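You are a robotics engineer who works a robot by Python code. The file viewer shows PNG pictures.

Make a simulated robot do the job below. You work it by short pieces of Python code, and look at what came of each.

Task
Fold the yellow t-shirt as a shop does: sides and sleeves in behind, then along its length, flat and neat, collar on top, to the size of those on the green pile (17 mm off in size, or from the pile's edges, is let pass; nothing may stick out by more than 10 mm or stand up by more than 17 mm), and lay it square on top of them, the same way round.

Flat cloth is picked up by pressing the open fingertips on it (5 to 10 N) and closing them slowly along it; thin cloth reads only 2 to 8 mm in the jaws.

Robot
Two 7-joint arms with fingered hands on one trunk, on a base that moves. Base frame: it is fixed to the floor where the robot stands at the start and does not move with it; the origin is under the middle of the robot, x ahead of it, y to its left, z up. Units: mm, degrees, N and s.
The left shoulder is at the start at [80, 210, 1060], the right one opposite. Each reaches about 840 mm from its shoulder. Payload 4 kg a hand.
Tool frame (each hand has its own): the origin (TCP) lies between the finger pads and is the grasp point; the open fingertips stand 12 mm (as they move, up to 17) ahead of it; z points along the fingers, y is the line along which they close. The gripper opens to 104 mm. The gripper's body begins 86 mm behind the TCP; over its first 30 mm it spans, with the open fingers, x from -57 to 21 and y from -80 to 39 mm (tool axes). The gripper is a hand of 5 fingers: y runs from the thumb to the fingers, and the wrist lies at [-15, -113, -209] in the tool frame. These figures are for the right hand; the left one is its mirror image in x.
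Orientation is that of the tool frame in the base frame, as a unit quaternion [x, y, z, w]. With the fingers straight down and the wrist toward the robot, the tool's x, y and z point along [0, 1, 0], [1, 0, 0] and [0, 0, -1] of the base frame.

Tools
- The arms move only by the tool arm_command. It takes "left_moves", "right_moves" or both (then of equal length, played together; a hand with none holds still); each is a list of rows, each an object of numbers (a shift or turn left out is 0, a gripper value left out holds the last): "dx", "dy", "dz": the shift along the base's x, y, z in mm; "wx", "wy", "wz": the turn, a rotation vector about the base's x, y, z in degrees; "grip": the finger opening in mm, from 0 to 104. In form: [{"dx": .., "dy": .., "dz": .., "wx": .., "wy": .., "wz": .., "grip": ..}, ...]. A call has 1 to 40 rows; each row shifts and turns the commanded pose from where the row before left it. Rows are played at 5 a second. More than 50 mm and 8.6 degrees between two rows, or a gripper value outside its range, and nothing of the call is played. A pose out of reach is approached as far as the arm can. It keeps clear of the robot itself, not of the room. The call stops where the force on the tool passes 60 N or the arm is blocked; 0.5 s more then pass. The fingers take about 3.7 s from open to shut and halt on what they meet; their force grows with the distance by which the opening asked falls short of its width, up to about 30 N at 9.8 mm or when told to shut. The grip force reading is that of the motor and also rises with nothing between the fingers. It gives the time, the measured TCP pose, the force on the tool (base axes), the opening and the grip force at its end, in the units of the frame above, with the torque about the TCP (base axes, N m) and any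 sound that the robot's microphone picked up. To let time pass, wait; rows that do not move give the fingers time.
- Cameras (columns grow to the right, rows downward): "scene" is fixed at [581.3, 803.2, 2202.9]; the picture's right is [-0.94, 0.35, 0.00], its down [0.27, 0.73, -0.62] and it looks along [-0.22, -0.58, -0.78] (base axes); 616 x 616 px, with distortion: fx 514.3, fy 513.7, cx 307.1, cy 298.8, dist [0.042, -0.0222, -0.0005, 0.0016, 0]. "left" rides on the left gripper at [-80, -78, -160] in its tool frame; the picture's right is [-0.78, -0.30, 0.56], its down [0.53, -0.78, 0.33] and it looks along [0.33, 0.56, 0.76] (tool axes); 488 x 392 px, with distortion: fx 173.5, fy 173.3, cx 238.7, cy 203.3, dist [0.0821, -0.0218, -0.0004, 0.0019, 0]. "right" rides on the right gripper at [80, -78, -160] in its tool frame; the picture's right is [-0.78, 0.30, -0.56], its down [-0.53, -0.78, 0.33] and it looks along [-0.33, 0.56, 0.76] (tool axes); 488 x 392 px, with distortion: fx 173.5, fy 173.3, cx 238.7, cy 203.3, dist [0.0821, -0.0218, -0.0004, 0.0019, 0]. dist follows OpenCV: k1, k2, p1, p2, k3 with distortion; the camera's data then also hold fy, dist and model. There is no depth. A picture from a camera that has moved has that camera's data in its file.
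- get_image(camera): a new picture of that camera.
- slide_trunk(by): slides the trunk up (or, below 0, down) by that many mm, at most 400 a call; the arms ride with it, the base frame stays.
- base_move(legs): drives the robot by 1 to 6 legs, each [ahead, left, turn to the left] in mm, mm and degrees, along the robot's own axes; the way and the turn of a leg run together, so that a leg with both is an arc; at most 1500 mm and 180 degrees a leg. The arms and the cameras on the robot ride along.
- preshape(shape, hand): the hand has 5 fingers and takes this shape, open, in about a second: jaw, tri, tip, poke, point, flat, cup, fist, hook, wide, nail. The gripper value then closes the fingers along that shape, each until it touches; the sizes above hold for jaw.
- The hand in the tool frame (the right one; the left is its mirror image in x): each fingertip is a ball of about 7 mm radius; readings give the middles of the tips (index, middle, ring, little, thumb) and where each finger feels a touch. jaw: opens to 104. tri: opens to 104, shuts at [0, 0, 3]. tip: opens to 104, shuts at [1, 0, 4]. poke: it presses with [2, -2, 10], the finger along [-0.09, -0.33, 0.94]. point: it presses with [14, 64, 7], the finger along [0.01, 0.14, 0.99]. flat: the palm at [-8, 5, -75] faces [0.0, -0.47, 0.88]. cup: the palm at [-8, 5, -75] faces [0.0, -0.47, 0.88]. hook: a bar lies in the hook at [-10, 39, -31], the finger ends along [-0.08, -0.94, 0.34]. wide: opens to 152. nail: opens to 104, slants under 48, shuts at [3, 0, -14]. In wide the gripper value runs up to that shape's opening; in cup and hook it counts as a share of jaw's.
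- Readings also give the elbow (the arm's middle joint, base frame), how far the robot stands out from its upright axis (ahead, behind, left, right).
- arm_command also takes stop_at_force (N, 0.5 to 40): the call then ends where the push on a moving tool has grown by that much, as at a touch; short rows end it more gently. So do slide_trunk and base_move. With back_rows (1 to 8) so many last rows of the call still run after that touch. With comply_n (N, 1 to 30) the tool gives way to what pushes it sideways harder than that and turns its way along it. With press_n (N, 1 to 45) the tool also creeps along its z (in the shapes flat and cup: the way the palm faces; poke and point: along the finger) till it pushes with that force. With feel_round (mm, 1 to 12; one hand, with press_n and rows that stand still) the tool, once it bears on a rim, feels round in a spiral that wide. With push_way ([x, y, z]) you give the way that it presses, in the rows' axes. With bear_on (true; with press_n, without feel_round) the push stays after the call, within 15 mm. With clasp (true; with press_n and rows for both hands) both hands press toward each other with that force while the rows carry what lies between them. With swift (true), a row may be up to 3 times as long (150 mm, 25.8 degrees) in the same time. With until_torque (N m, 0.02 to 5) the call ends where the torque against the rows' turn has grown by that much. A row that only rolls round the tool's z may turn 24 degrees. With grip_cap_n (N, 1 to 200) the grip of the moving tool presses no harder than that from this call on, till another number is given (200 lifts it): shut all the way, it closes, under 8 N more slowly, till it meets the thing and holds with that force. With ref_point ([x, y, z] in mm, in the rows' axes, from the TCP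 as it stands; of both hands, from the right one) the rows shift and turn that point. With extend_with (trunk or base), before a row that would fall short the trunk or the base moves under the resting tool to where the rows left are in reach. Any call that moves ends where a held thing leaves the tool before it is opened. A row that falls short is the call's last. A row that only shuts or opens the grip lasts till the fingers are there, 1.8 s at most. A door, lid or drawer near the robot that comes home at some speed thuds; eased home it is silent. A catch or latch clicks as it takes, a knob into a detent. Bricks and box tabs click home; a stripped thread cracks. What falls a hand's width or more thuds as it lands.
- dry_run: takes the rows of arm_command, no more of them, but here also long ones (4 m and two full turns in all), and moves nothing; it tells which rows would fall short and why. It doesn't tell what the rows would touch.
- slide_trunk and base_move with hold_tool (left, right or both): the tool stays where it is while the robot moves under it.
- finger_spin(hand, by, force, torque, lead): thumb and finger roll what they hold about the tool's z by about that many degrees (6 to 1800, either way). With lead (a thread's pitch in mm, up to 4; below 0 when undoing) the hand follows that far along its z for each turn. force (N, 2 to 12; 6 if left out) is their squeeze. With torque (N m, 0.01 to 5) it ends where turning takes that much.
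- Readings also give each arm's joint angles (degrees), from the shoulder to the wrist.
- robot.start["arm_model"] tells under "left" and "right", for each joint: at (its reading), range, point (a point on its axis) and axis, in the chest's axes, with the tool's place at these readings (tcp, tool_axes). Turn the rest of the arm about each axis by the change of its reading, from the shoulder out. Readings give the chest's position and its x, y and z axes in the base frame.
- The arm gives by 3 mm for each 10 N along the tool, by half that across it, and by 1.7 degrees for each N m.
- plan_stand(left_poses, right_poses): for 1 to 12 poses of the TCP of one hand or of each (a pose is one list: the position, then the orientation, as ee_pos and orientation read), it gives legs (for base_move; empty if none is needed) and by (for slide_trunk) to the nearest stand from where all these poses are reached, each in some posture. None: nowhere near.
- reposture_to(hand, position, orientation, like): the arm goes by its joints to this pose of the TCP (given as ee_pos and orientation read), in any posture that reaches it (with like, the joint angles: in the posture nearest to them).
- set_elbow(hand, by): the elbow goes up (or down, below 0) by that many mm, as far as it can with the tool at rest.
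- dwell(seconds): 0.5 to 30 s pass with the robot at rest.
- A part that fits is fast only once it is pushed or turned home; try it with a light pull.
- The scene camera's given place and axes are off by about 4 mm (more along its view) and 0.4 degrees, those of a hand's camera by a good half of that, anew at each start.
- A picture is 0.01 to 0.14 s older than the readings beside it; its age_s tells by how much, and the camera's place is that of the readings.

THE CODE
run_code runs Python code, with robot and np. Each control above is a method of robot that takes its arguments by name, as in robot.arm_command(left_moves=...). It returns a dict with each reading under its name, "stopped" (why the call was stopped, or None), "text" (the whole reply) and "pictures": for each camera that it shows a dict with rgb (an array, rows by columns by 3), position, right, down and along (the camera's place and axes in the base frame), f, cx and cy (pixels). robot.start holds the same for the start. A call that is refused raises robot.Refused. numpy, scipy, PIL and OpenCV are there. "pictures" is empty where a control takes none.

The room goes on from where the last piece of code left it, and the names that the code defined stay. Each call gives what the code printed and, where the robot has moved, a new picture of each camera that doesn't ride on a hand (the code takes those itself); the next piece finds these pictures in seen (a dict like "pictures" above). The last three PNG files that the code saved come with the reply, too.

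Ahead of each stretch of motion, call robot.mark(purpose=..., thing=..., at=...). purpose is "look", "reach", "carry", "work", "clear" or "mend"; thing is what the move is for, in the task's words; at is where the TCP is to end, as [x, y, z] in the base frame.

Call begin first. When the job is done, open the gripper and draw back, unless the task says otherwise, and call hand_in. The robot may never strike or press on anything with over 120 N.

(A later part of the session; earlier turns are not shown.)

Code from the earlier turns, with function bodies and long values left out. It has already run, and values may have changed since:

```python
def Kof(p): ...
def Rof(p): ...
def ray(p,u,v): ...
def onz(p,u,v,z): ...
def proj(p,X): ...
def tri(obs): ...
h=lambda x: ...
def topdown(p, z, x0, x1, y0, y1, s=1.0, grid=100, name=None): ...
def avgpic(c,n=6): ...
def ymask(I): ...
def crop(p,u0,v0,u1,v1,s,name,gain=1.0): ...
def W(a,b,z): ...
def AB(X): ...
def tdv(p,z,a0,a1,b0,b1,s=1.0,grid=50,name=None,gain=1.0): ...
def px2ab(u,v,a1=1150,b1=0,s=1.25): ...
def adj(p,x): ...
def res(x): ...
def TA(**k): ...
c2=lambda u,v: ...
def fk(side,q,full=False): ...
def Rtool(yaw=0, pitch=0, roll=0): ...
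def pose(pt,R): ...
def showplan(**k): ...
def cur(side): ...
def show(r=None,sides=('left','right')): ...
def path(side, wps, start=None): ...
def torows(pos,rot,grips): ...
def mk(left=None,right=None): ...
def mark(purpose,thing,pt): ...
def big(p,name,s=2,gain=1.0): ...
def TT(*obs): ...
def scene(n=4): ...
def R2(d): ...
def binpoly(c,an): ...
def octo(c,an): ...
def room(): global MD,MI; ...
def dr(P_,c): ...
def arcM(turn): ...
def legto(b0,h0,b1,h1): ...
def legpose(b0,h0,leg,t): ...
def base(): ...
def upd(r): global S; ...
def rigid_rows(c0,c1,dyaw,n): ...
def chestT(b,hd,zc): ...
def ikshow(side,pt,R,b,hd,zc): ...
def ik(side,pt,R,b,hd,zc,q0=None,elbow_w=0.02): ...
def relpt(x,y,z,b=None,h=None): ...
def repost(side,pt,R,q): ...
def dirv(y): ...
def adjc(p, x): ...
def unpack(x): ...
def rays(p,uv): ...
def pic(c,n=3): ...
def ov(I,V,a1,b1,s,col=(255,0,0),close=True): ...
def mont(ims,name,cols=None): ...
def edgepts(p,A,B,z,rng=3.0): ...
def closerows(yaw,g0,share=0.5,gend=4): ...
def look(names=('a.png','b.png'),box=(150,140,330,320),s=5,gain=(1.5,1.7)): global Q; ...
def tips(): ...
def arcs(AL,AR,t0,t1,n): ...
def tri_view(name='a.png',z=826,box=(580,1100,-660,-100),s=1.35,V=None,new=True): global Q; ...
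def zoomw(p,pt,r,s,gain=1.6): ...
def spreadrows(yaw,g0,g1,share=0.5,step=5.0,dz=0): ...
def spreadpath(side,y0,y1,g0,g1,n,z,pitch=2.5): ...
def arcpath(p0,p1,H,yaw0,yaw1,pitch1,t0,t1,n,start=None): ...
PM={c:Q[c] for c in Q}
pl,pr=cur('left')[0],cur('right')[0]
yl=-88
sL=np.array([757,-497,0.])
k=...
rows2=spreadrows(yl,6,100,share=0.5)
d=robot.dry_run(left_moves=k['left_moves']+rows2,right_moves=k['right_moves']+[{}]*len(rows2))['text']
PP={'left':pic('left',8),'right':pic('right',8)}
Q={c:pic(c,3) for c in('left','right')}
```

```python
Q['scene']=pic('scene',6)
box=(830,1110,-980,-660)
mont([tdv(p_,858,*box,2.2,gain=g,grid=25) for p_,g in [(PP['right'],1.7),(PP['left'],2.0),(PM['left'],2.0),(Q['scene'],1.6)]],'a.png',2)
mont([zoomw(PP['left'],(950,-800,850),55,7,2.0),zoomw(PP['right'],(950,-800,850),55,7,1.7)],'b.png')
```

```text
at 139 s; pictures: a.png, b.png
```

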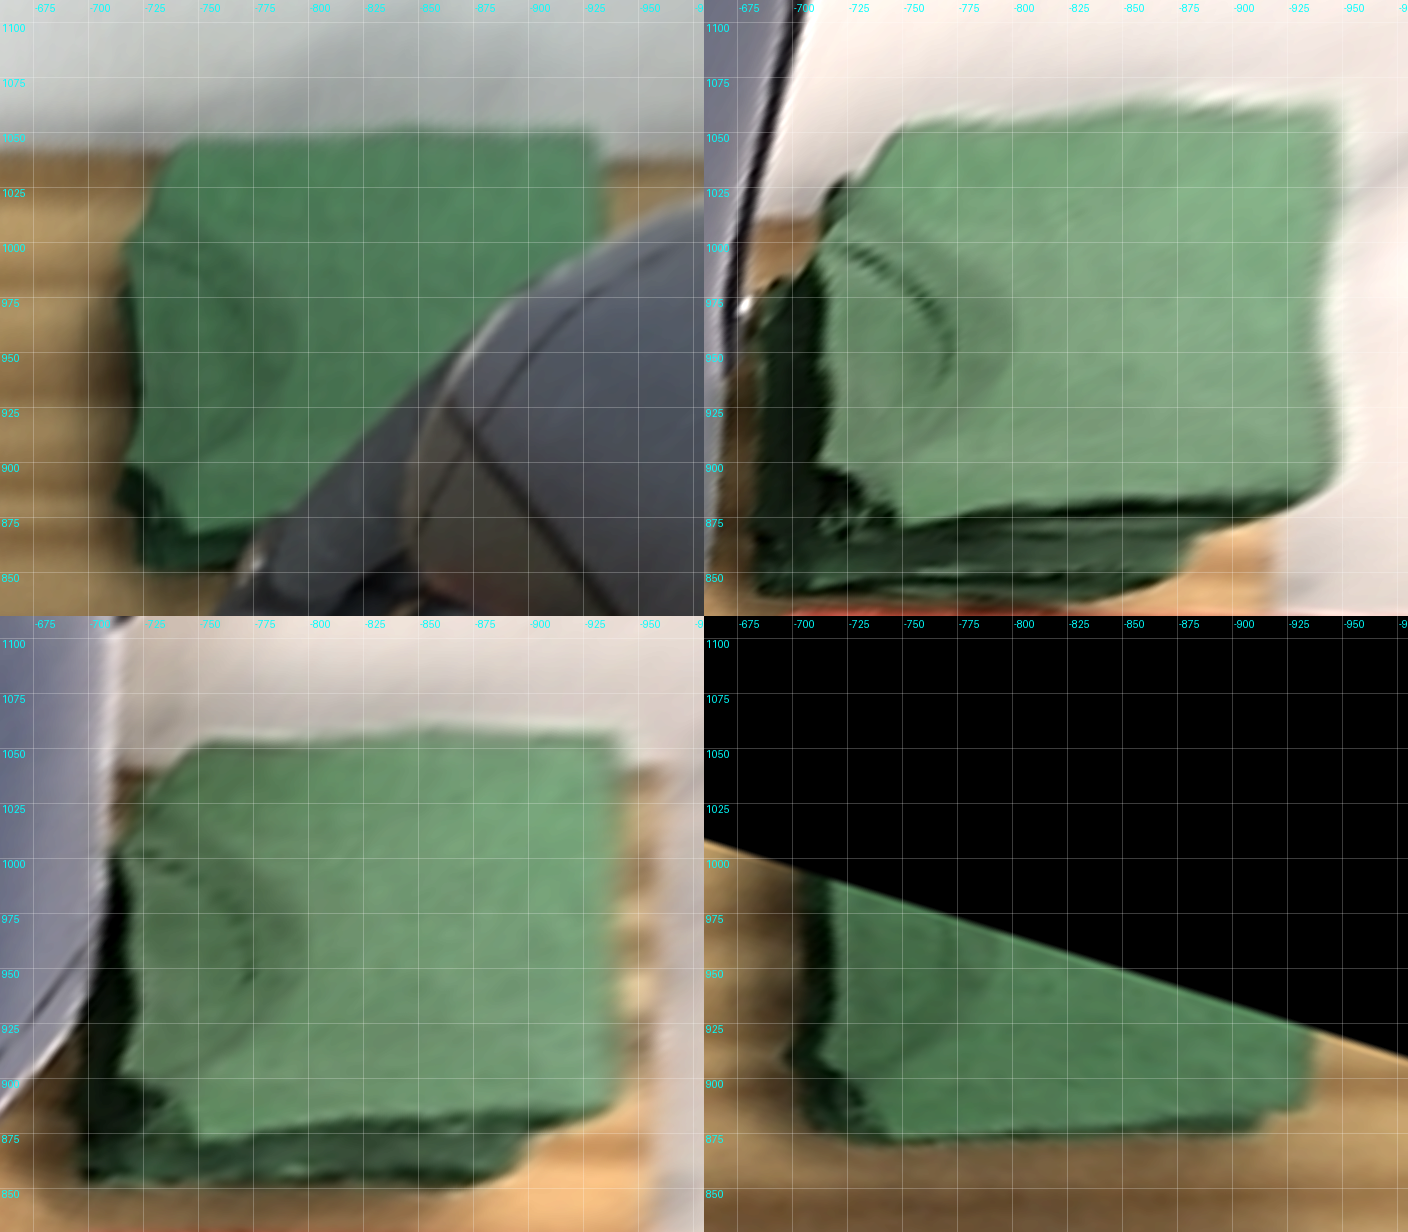

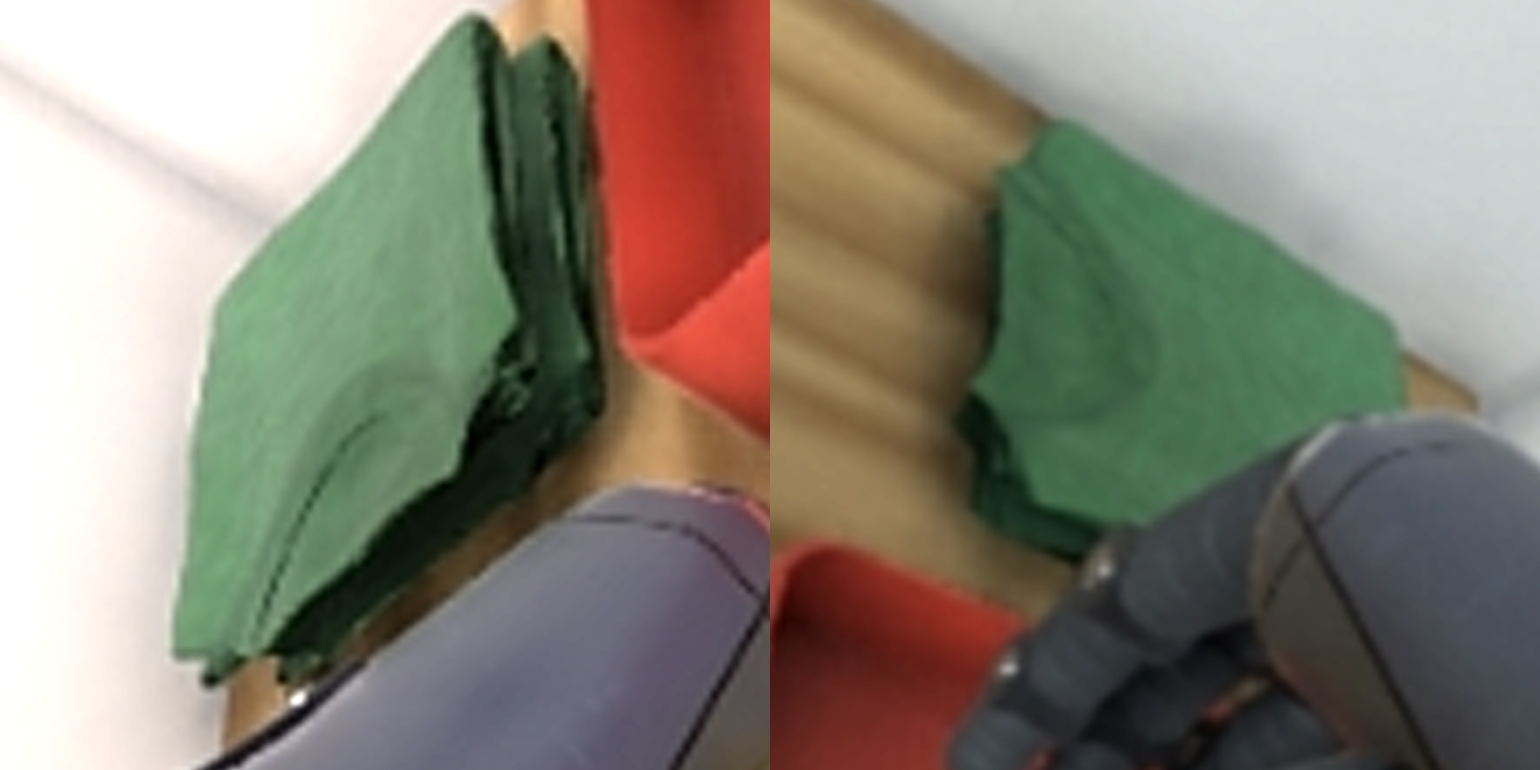

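```python
def ikbest(side,pt,R,b,hd,zc):
    best=None
    for q0 in ([45,60,-75,85,45,-70,20],[10,85,-110,90,45,-100,140],[-10,70,-80,60,80,-50,-20]):
        r=ik(side,pt,R,b,hd,zc,q0=np.array(q0,float),elbow_w=0.005)
        if best is None or r[1]+r[2]<best[1]+best[2]-0.2: best=r
    print(side[0],np.round(pt),'q',best[0].round(),'err',round(best[1],1),round(best[2],1),'elbow',best[3].round()); return best[0]
for b,hd in [((334,-318),0),((350,-335),-30)]:
    print('stand',b,hd)
    for p_ in (7,-24,33): ikbest('left',(848,-385,838),Rtool(-89,p_),b,hd,1200)
    for p_ in (7,-24): ikbest('right',(713,-388,838),Rtool(-85,p_),b,hd,1200)
    ikbest('left',(900,-590,1080),Rtool(-89,10),b,hd,1200); ikbest('right',(765,-590,1080),Rtool(-85,-18),b,hd,1200)
for b,hd in [((430,-505),-35),((430,-505),-25)]:
    print('stand',b,hd)
    for pt in [(1018,-660,1085),(1024,-800,1020),(1032,-914,874)]:
        ikbest('left',pt,Rtool(-87,10),b,hd,1200); ikbest('right',np.array(pt)-[135,0,0],Rtool(-85,-18),b,hd,1200)
```

```text
stand (334, -318) 0
l [ 848 -385  838] q [ 13.  56. -70.  60.  87. -61. -58.] err 0.0 0.0 elbow [ 647.  -36. 1028.]
l [ 848 -385  838] q [ -7.  67. -70.  46.  69. -77. -40.] err 0.0 0.0 elbow [ 685. -124. 1078.]
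l [ 848 -385  838] q [ 19.  45. -63.  54. 112. -60. -89.] err 0.0 0.0 elbow [602. -24. 983.]
r [ 713 -388  838] q [  -1.   74. -107.   82.   71. -115.  172.] err 2.0 1.2 elbow [ 701. -539. 1122.]
r [ 713 -388  838] q [  26.   68. -100.  102.   62.  -98.  163.] err 0.0 0.0 elbow [ 652. -668. 1090.]
l [ 900 -590 1080] q [-33.  95. -41.   2.  81. -69. -59.] err 2.7 1.2 elbow [ 669. -260. 1214.]
r [ 765 -590 1080] q [  57.  113.  -84.  100.   98. -103.  127.] err 0.0 0.0 elbow [ 544. -771. 1315.]
stand (350, -335) -30
l [ 848 -385  838] q [ 74.  41. -81.  93.  74. -69. -51.] err 0.0 0.0 elbow [649. -41. 972.]
l [ 848 -385  838] q [ 50.  59. -85.  88.  64. -82. -23.] err 0.0 0.0 elbow [ 758.  -86. 1046.]
l [ 848 -385  838] q [ 83.  22. -67.  84.  89. -77. -82.] err 0.0 0.0 elbow [571. -98. 918.]
r [ 713 -388  838] q [ -44.   86. -124.   56.   88. -100.  156.] err 0.0 0.0 elbow [ 607. -496. 1189.]
r [ 713 -388  838] q [-15.  71. -93.  77.  65. -94. 149.] err 0.0 0.0 elbow [ 581. -647. 1104.]
l [ 900 -590 1080] q [ 25.  76. -53.  70.  80. -75. -23.] err 0.0 0.0 elbow [ 811. -202. 1116.]
r [ 765 -590 1080] q [   9.  111.  -94.   76.   95. -102.  120.] err 0.0 0.0 elbow [ 518. -743. 1312.]
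stand (430, -505) -35
l [1018 -660 1085] q [ 45.  72. -48.  79.  84. -84. -29.] err 0.0 0.0 elbow [ 888. -310. 1095.]
r [ 883 -660 1085] q [ -19.  112. -104.   54.   99. -102.  120.] err 0.0 0.0 elbow [ 635. -813. 1316.]
l [1024 -800 1020] q [ 25.  72. -54.  60.  77. -68. -30.] err 0.0 0.0 elbow [ 895. -407. 1096.]
r [ 889 -800 1020] q [  -2.  105. -104.   59.   92.  -92.  109.] err 0.0 0.0 elbow [ 604. -895. 1281.]
l [1032 -914  874] q [ -3.  72. -44.  12.  81. -49. -58.] err 0.2 0.1 elbow [ 843. -539. 1094.]
r [ 897 -914  874] q [  3.  70. -67.  47.  41. -91.  88.] err 0.0 0.0 elbow [ 580. -908. 1089.]
stand (430, -505) -25
l [1018 -660 1085] q [ 30.  75. -49.  69.  84. -81. -32.] err 0.0 0.0 elbow [ 874. -307. 1112.]
r [ 883 -660 1085] q [  -5.  113.  -99.   66.   99. -103.  128.] err 0.0 0.0 elbow [ 663. -841. 1319.]
l [1024 -800 1020] q [  8.  76. -52.  46.  79. -66. -37.] err 0.0 0.0 elbow [ 869. -415. 1116.]
r [ 889 -800 1020] q [  14.  106. -101.   72.   91.  -93.  115.] err 0.0 0.0 elbow [ 622. -924. 1286.]
l [1032 -914  874] q [-18.  75. -43.   2.  86. -42. -65.] err 14.8 5.2 elbow [ 808. -531. 1111.]
r [ 897 -914  874] q [ 23.  71. -79.  61.  49. -92.  96.] err 0.0 0.0 elbow [ 588. -949. 1100.]
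at 139 s; pictures: none, as the robot has not moved
```

```python
pl=cur('left')[0]
k=mk(left=[(3,pl+[4,6,35],None),(8,(848,-388,885),Rtool(-89,7),24),(3,(848,-388,872),None)],right=[(4,(670,-640,985),Rtool(-24,0)),(10,(650,-470,935),Rtool(-52,3),24)])
d=robot.dry_run(**k)['text']; print(d[:300])
if d.startswith('every'):
    mark('reach','yellow t-shirt',(848,-386,836))
    show(robot.arm_command(**k)); tri_view('c.png',z=832,box=(640,920,-660,-300),s=2); big(Q['left'],'a.png',2,1.4); big(Q['right'],'b.png',2,1.5)
```

```text
left_moves 14 max step 30.8 0.9
right_moves 14 max step 25.4 2.8
right hand would fall short: row 7, 8, 9, 10, 11, 12, 13, 14 (row 7: the arm would meet the robot's body; short by 13.0 mm and 3.0 degrees; another posture of the arm reaches the last pose; with extend_with the robot looks for a place from which the rows are in reach)
left fingertips at the last pos
at 141 s; pictures: scene
```

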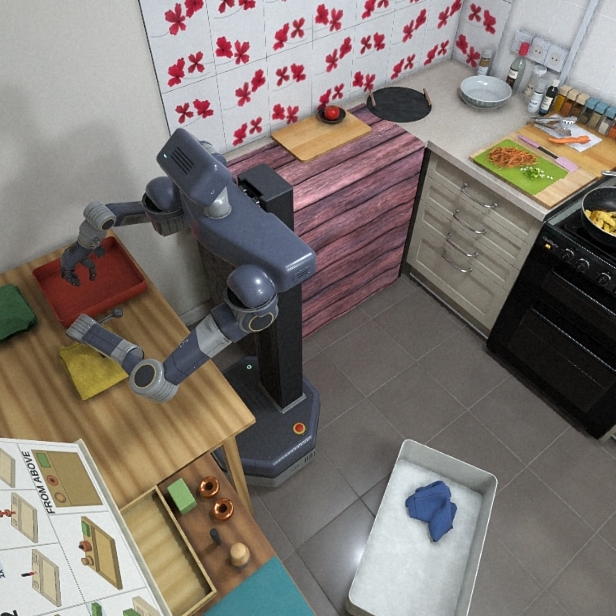

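```python
for yr,ro in((-72,8),(-62,8)):
    k=mk(left=[(3,pl+[4,6,35],None),(10,(848,-388,850),Rtool(-89,35),24),(15,None,None)],right=[(8,(715,-600,950),Rtool(-25,0)),(7,(715,-480,900),Rtool(-52,3,4),24),(6,(713,-386,865),Rtool(yr,7,ro)),(3,(713,-386,836),None),(4,None,Rtool(yr,-24,ro))])
    print(robot.dry_run(**k)['text'][:420])
```

```text
left_moves 28 max step 24.8 3.5
right_moves 28 max step 21.3 7.8
every row is in reach
left fingertips at the last pose, as now bent (base frame): [[935.0, -162.0, 880.0], [951.0, -157.0, 880.0], [966.0, -150.0, 883.0], [977.0, -134.0, 898.0], [910.0, -73.0, 816.0]]
right fingertips at the last pose, as now bent (base frame): [[812.0, -162.0, 824.0], [799.0, -172.0, 822.0], [786.0, -184.0, 823.0], [777.0, -199.0, 831.0], [783.0, -135.0, 841.0]]
left_moves 28 max step 24.8 3.5
right_moves 28 max step 21.3 7.8
every row is in reach
left fingertips at the last pose, as now bent (base frame): [[935.0, -162.0, 880.0], [951.0, -157.0, 880.0], [966.0, -150.0, 883.0], [977.0, -134.0, 898.0], [910.0, -73.0, 816.0]]
right fingertips at the last pose, as now bent (base frame): [[814.0, -159.0, 824.0], [802.0, -171.0, 822.0], [792.0, -185.0, 823.0], [785.0, -201.0, 831.0], [780.0, -138.0, 841.0]]
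at 143 s; pictures: scene
```

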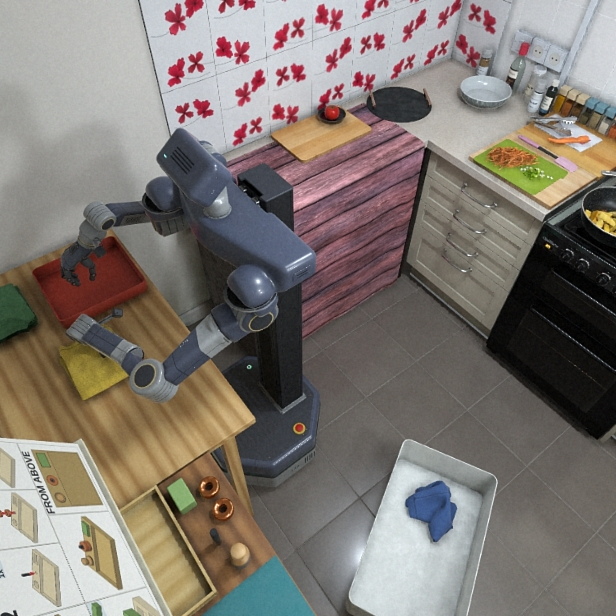

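```python
pl=cur('left')[0]
k=mk(left=[(3,pl+[4,6,35],None),(9,(848,-388,878),Rtool(-89,7),25)],right=[(4,None,None),(8,(715,-600,955),Rtool(-25,0))])
d=robot.dry_run(**k)['text']; print(d[:30])
if d.startswith('every'):
    mark('reach','yellow t-shirt',(848,-386,836))
    show(robot.arm_command(**k)); tri_view('c.png',z=832,box=(640,920,-660,-300),s=2); big(Q['left'],'a.png',2,1.4); big(Q['right'],'b.png',2,1.5)
```

```text
left_moves 12 max step 30.3 0.8
right_moves 12 max step 15.3 1.3
every row is in reach
left fin
stopped: None t 148.2
left tcp [ 847.  -388.7  878.4] z_ax [-0.   -0.13 -0.99] y_ax [ 0.01 -0.99  0.13] F [-1.4 -0.1 -1.9] open 24.1 gf 0.0 elbow [ 674.  -11. 1074.] q [16.7, 65.8, -81.1, 66.5, 97.4, -56.4, -51.4]
right tcp [ 714.2 -599.6  954.7] z_ax [ 0. -0. -1.] y_ax [ 0.91 -0.42  0.  ] F [ 0.5 -0.6  1.2] open 27.0 gf 0.0 elbow [ 434. -759. 1009.] q [80.3, 50.8, -85.3, 134.9, 26.8, -102.2, 56.9]
base [ 334. -318.] -0.4 chest z 1200.2
at 148 s; pictures: scene, c.png, a.png, b.png
```

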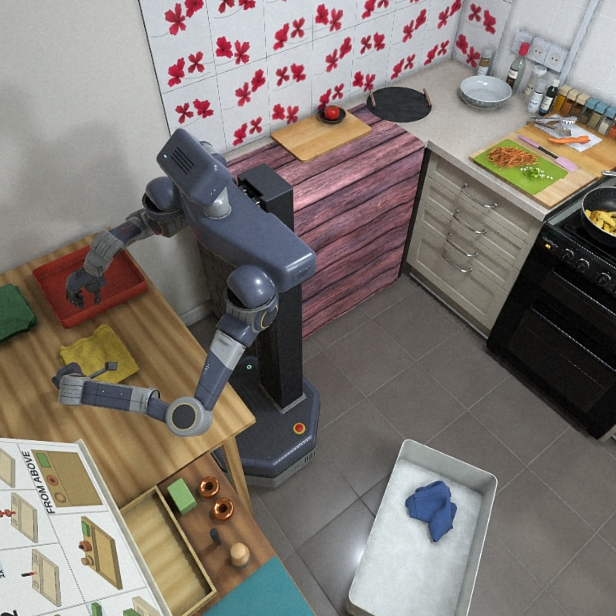

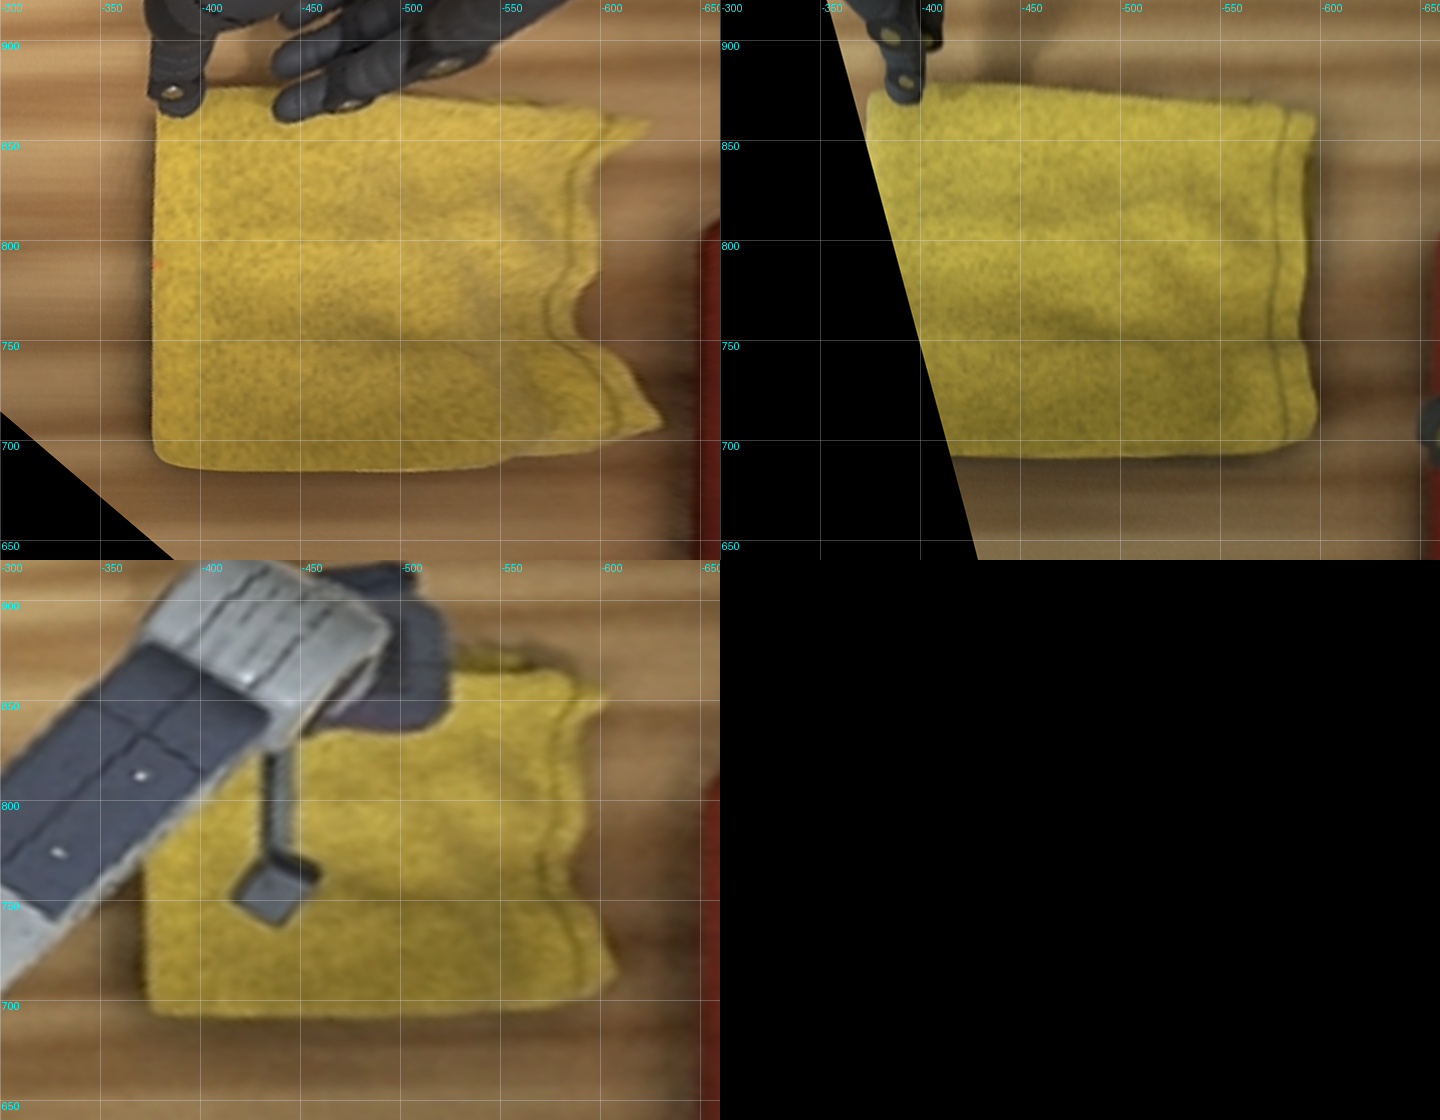

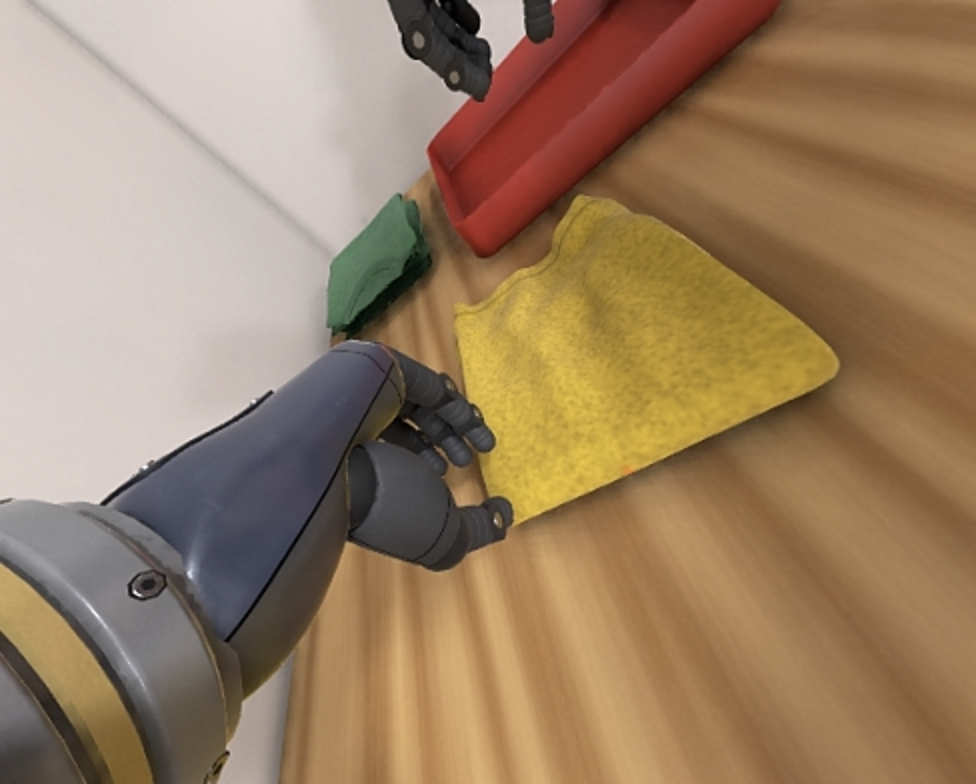

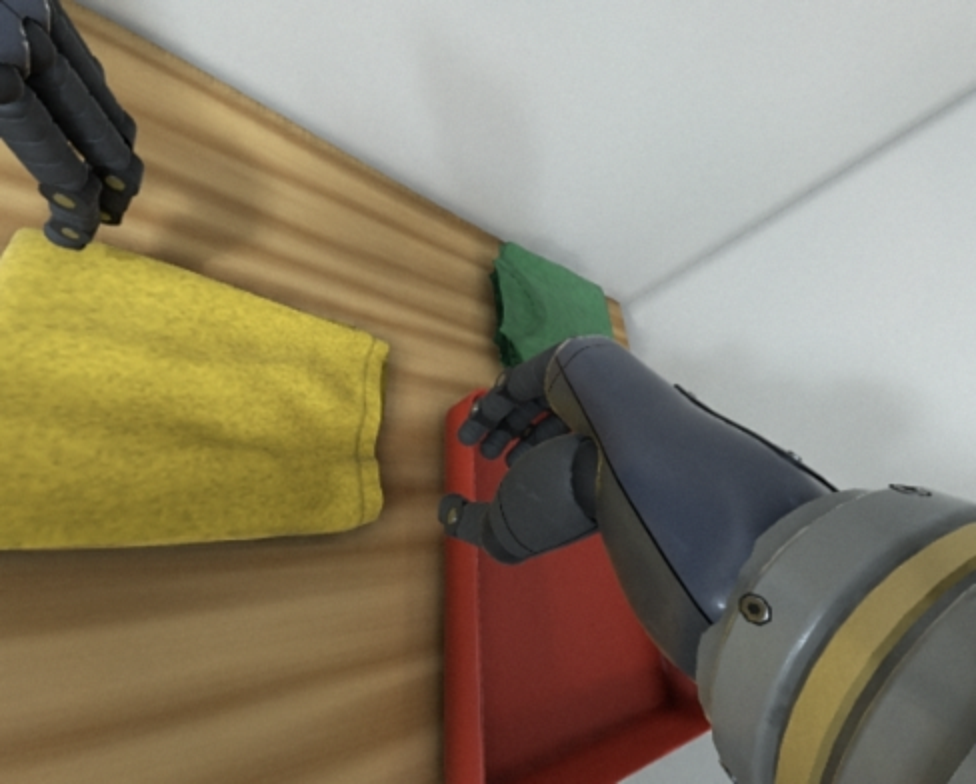

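```python
def tcp_from_F(F,R,g): return np.array(F,float)-AB(R@np.array([0,g/2+6.8,3.7]))
FL=np.array([848,-402,831.5]); yl=-89
R_=Rtool(yl,4.5); t0=tcp_from_F(FL,R_,24); print(t0)
mark('reach','yellow t-shirt',t0)
show(robot.arm_command(**mk(left=[(7,t0,R_)])),['left']); tips()
Q={c:pic(c,3) for c in('left','right')}; crop(Q['left'],170,160,310,300,7,'a.png',1.5); big(Q['right'],'b.png',2,1.5)
```

```text
[ 847.66783979 -382.97055419  833.71356314]
left_moves 7 max step 8.0 0.4
stopped: None t 150.0
left tcp [ 847.9 -383.9  836.7] z_ax [ 0.01 -0.09 -1.  ] y_ax [ 0.02 -1.    0.09] F [-0.6 -1.3  5.7] open 24.8 gf 0.2 elbow [ 668.  -20. 1058.] q [15.3, 62.2, -82.1, 62.6, 94.9, -54.6, -54.2]
base [ 334. -318.] -0.4 chest z 1200.3
left [[-5.8, 19.9, 4.2], [10.6, 20.3, 2.7], [27.7, 20.1, -0.2], [43.2, 21.7, -11.8], [0.5, -20.9, 2.7]] None
right [[5.2, 21.2, 5.3], [-10.8, 21.0, 3.4], [-28.7, 22.6, 0.4], [-43.0, 24.6, -11.9], [0.9, -21.8, 2.8]] None
at 150 s; pictures: scene, a.png, b.png
```

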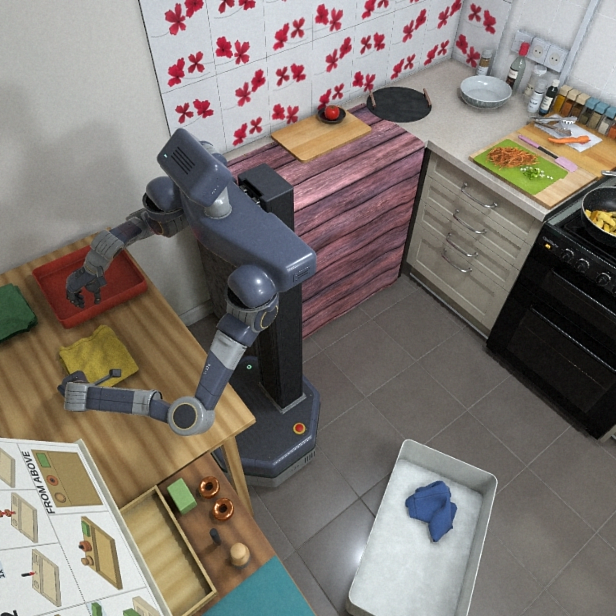

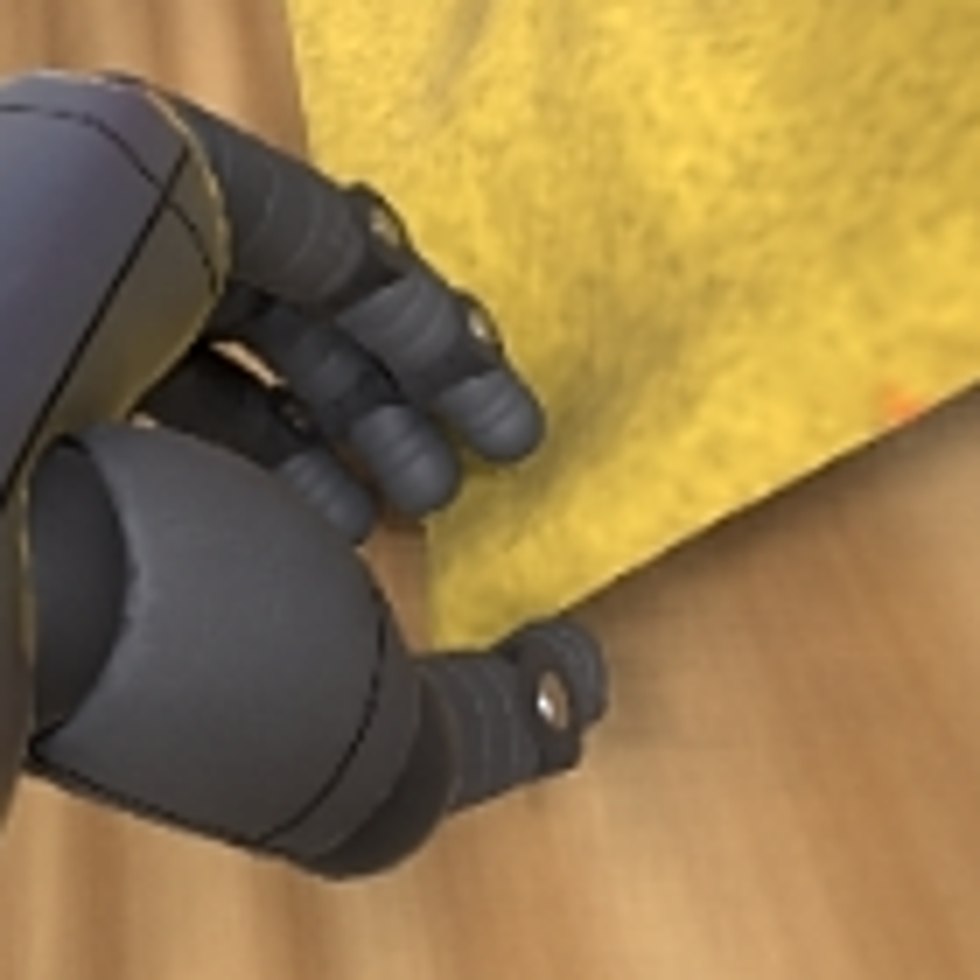

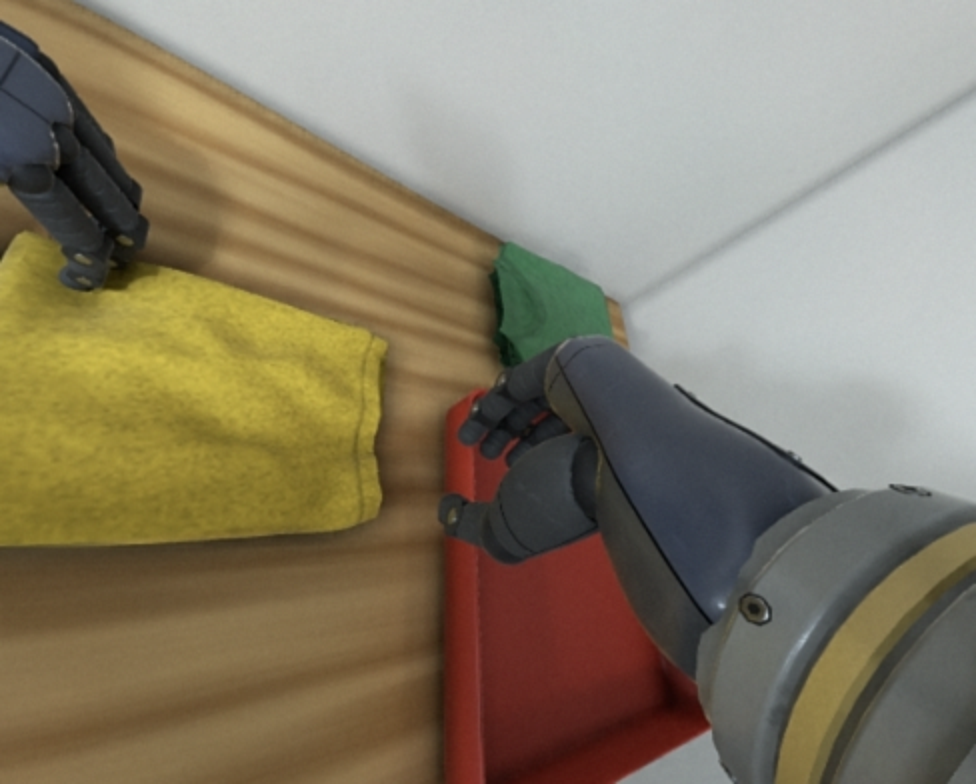

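```python
def scoop(side,yaw,g0,roll=0,p_low=8.5,dz=0.8):
    p0,R0=cur(side); F=p0+AB(R0@np.array([0,g0/2+6.8,3.7]))+[0,0,dz]; w=[]
    for pit,g,send in [(p_low,g0,None),(p_low,18,18),(p_low-1,18,None),(2,18,None),(-4,14,14),(-10,14,None),(-16,10,10),(-21,10,None),(-25,7,0),(-25,7,None),(-25,7,None),(-25,7,None)]:
        R=Rtool(yaw,pit,roll); w.append((1,tcp_from_F(F,R,g),R,send))
    return w
w=scoop('left',-89,24.8)
k=mk(left=w); d=robot.dry_run(**k)['text']; print(d[:30])
if d.startswith('every'):
    mark('reach','yellow t-shirt',w[-1][1])
    show(robot.arm_command(**k,grip_cap_n=14),['left']); tips()
    Q={c:pic(c,3) for c in('left','right')}; crop(Q['left'],170,150,330,310,6,'a.png',1.5); crop(Q['right'],0,60,200,290,4,'b.png',1.6)
```

```text
left_moves 12 max step 3.4 6.0
every row is in reach
left fin
stopped: None t 152.9
left tcp [ 848.6 -396.1  842.2] z_ax [-0.01  0.43 -0.9 ] y_ax [ 0.02 -0.9  -0.43] F [-0.9 -2.4  5.1] open 10.4 gf 14.1 elbow [ 710. -127. 1131.] q [-7.4, 76.5, -91.3, 46.8, 87.7, -70.0, -35.3]
base [ 334. -318.] -0.4 chest z 1200.4
left [[-6.0, 9.7, 3.0], [11.3, 9.9, 2.2], [28.3, 7.4, -0.6], [42.2, 8.4, -12.3], [-0.2, -7.7, 0.2]] None
right [[5.2, 21.2, 5.3], [-10.8, 21.0, 3.4], [-28.7, 22.6, 0.4], [-43.0, 24.6, -11.9], [0.9, -21.8, 2.8]] None
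at 153 s; pictures: scene, a.png, b.png
```

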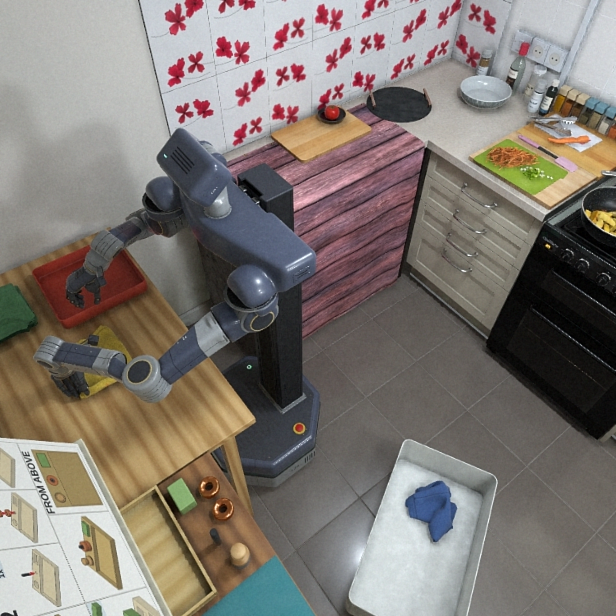

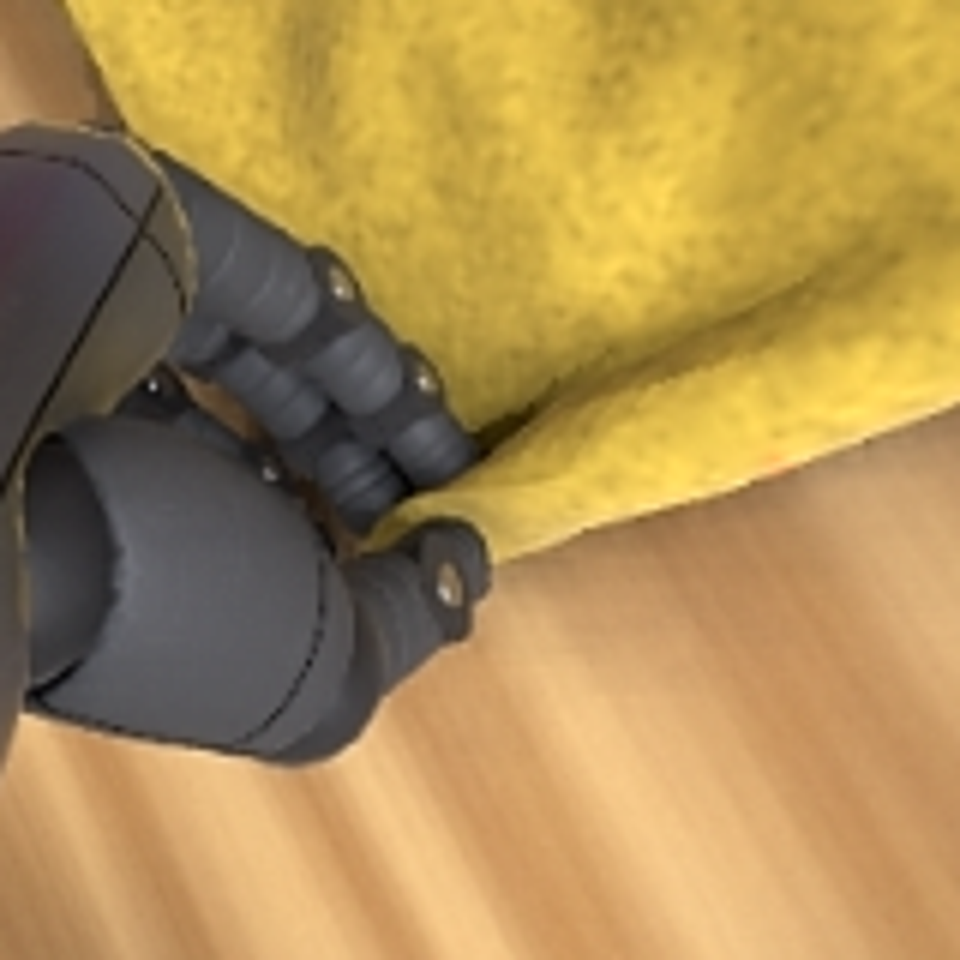

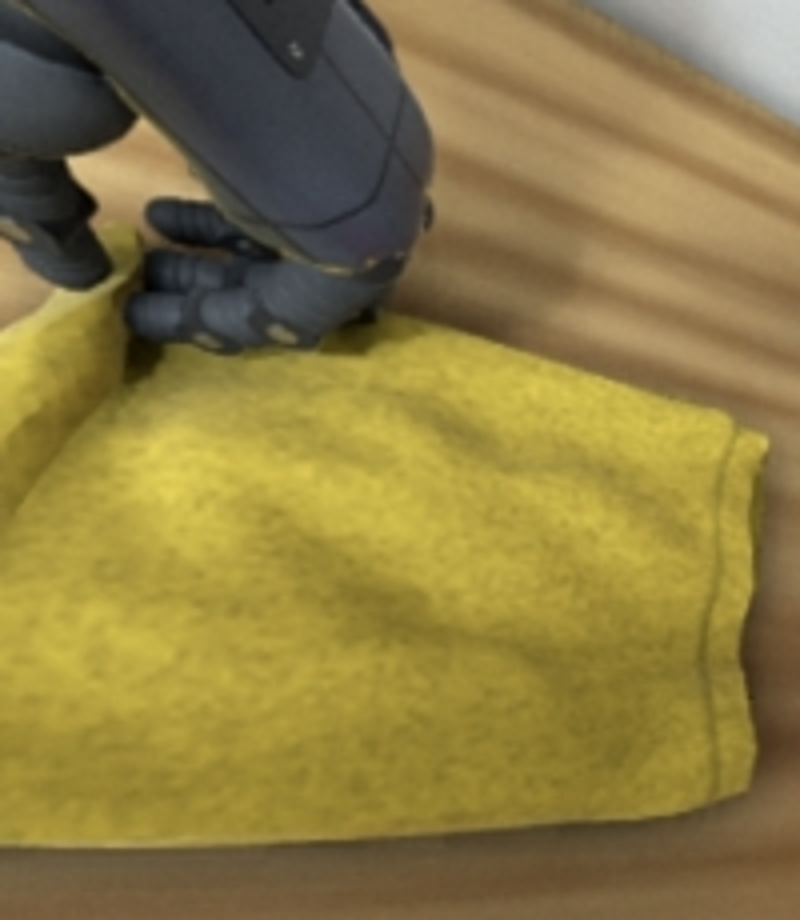

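```python
yr,ro=-74,7
k=mk(left=[(3,(848.6,-396,847),Rtool(-89,-8)),(7,(848.6,-391,851),Rtool(-89,35)),(6,None,None)],right=[(3,(715,-560,940),Rtool(-32,0),25),(6,(715,-470,905),Rtool(-53,3,3)),(7,(714,-388,872),Rtool(yr,7,ro))])
d=robot.dry_run(**k)['text']; print(d[:300])
if d.startswith('every'):
    mark('reach','yellow t-shirt',(714,-386,836))
    show(robot.arm_command(**k)); tri_view('c.png',z=832,box=(640,920,-660,-300),s=2); big(Q['left'],'a.png',2,1.4); big(Q['right'],'b.png',2,1.5)
```

```text
left_moves 16 max step 1.9 6.1
right_moves 16 max step 16.8 3.6
every row is in reach
left fingertips at the last pose, as now bent (base frame): [[924.0, -126.0, 851.0], [940.0, -120.0, 852.0], [955.0, -111.0, 852.0], [966.0, -102.0, 863.0], [925.0, -110.0, 843.0]]
right fingertips at the last pose, as now bent (base frame): [[815.0, -168.0, 871.0], [801.0, -17
stopped: None t 160.0
left tcp [ 848.7 -390.1  848.1] z_ax [ 0.01 -0.57 -0.82] y_ax [ 0.02 -0.82  0.57] F [ 2.1  0.2 -0.3] open 7.2 gf 13.5 elbow [608. -14. 986.] q [21.4, 46.0, -67.7, 57.2, 115.8, -57.3, -88.4]
right tcp [ 714.4 -388.2  871.5] z_ax [ 0.15 -0.09 -0.99] y_ax [ 0.26 -0.96  0.13] F [-0.4 -0.3 -0.5] open 24.8 gf 0.1 elbow [ 417. -413.  922.] q [-82.9, 24.8, 42.4, 96.5, -67.6, -115.3, 90.2]
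base [ 334. -318.] -0.4 chest z 1200.2
at 160 s; pictures: scene, c.png, a.png, b.png
```

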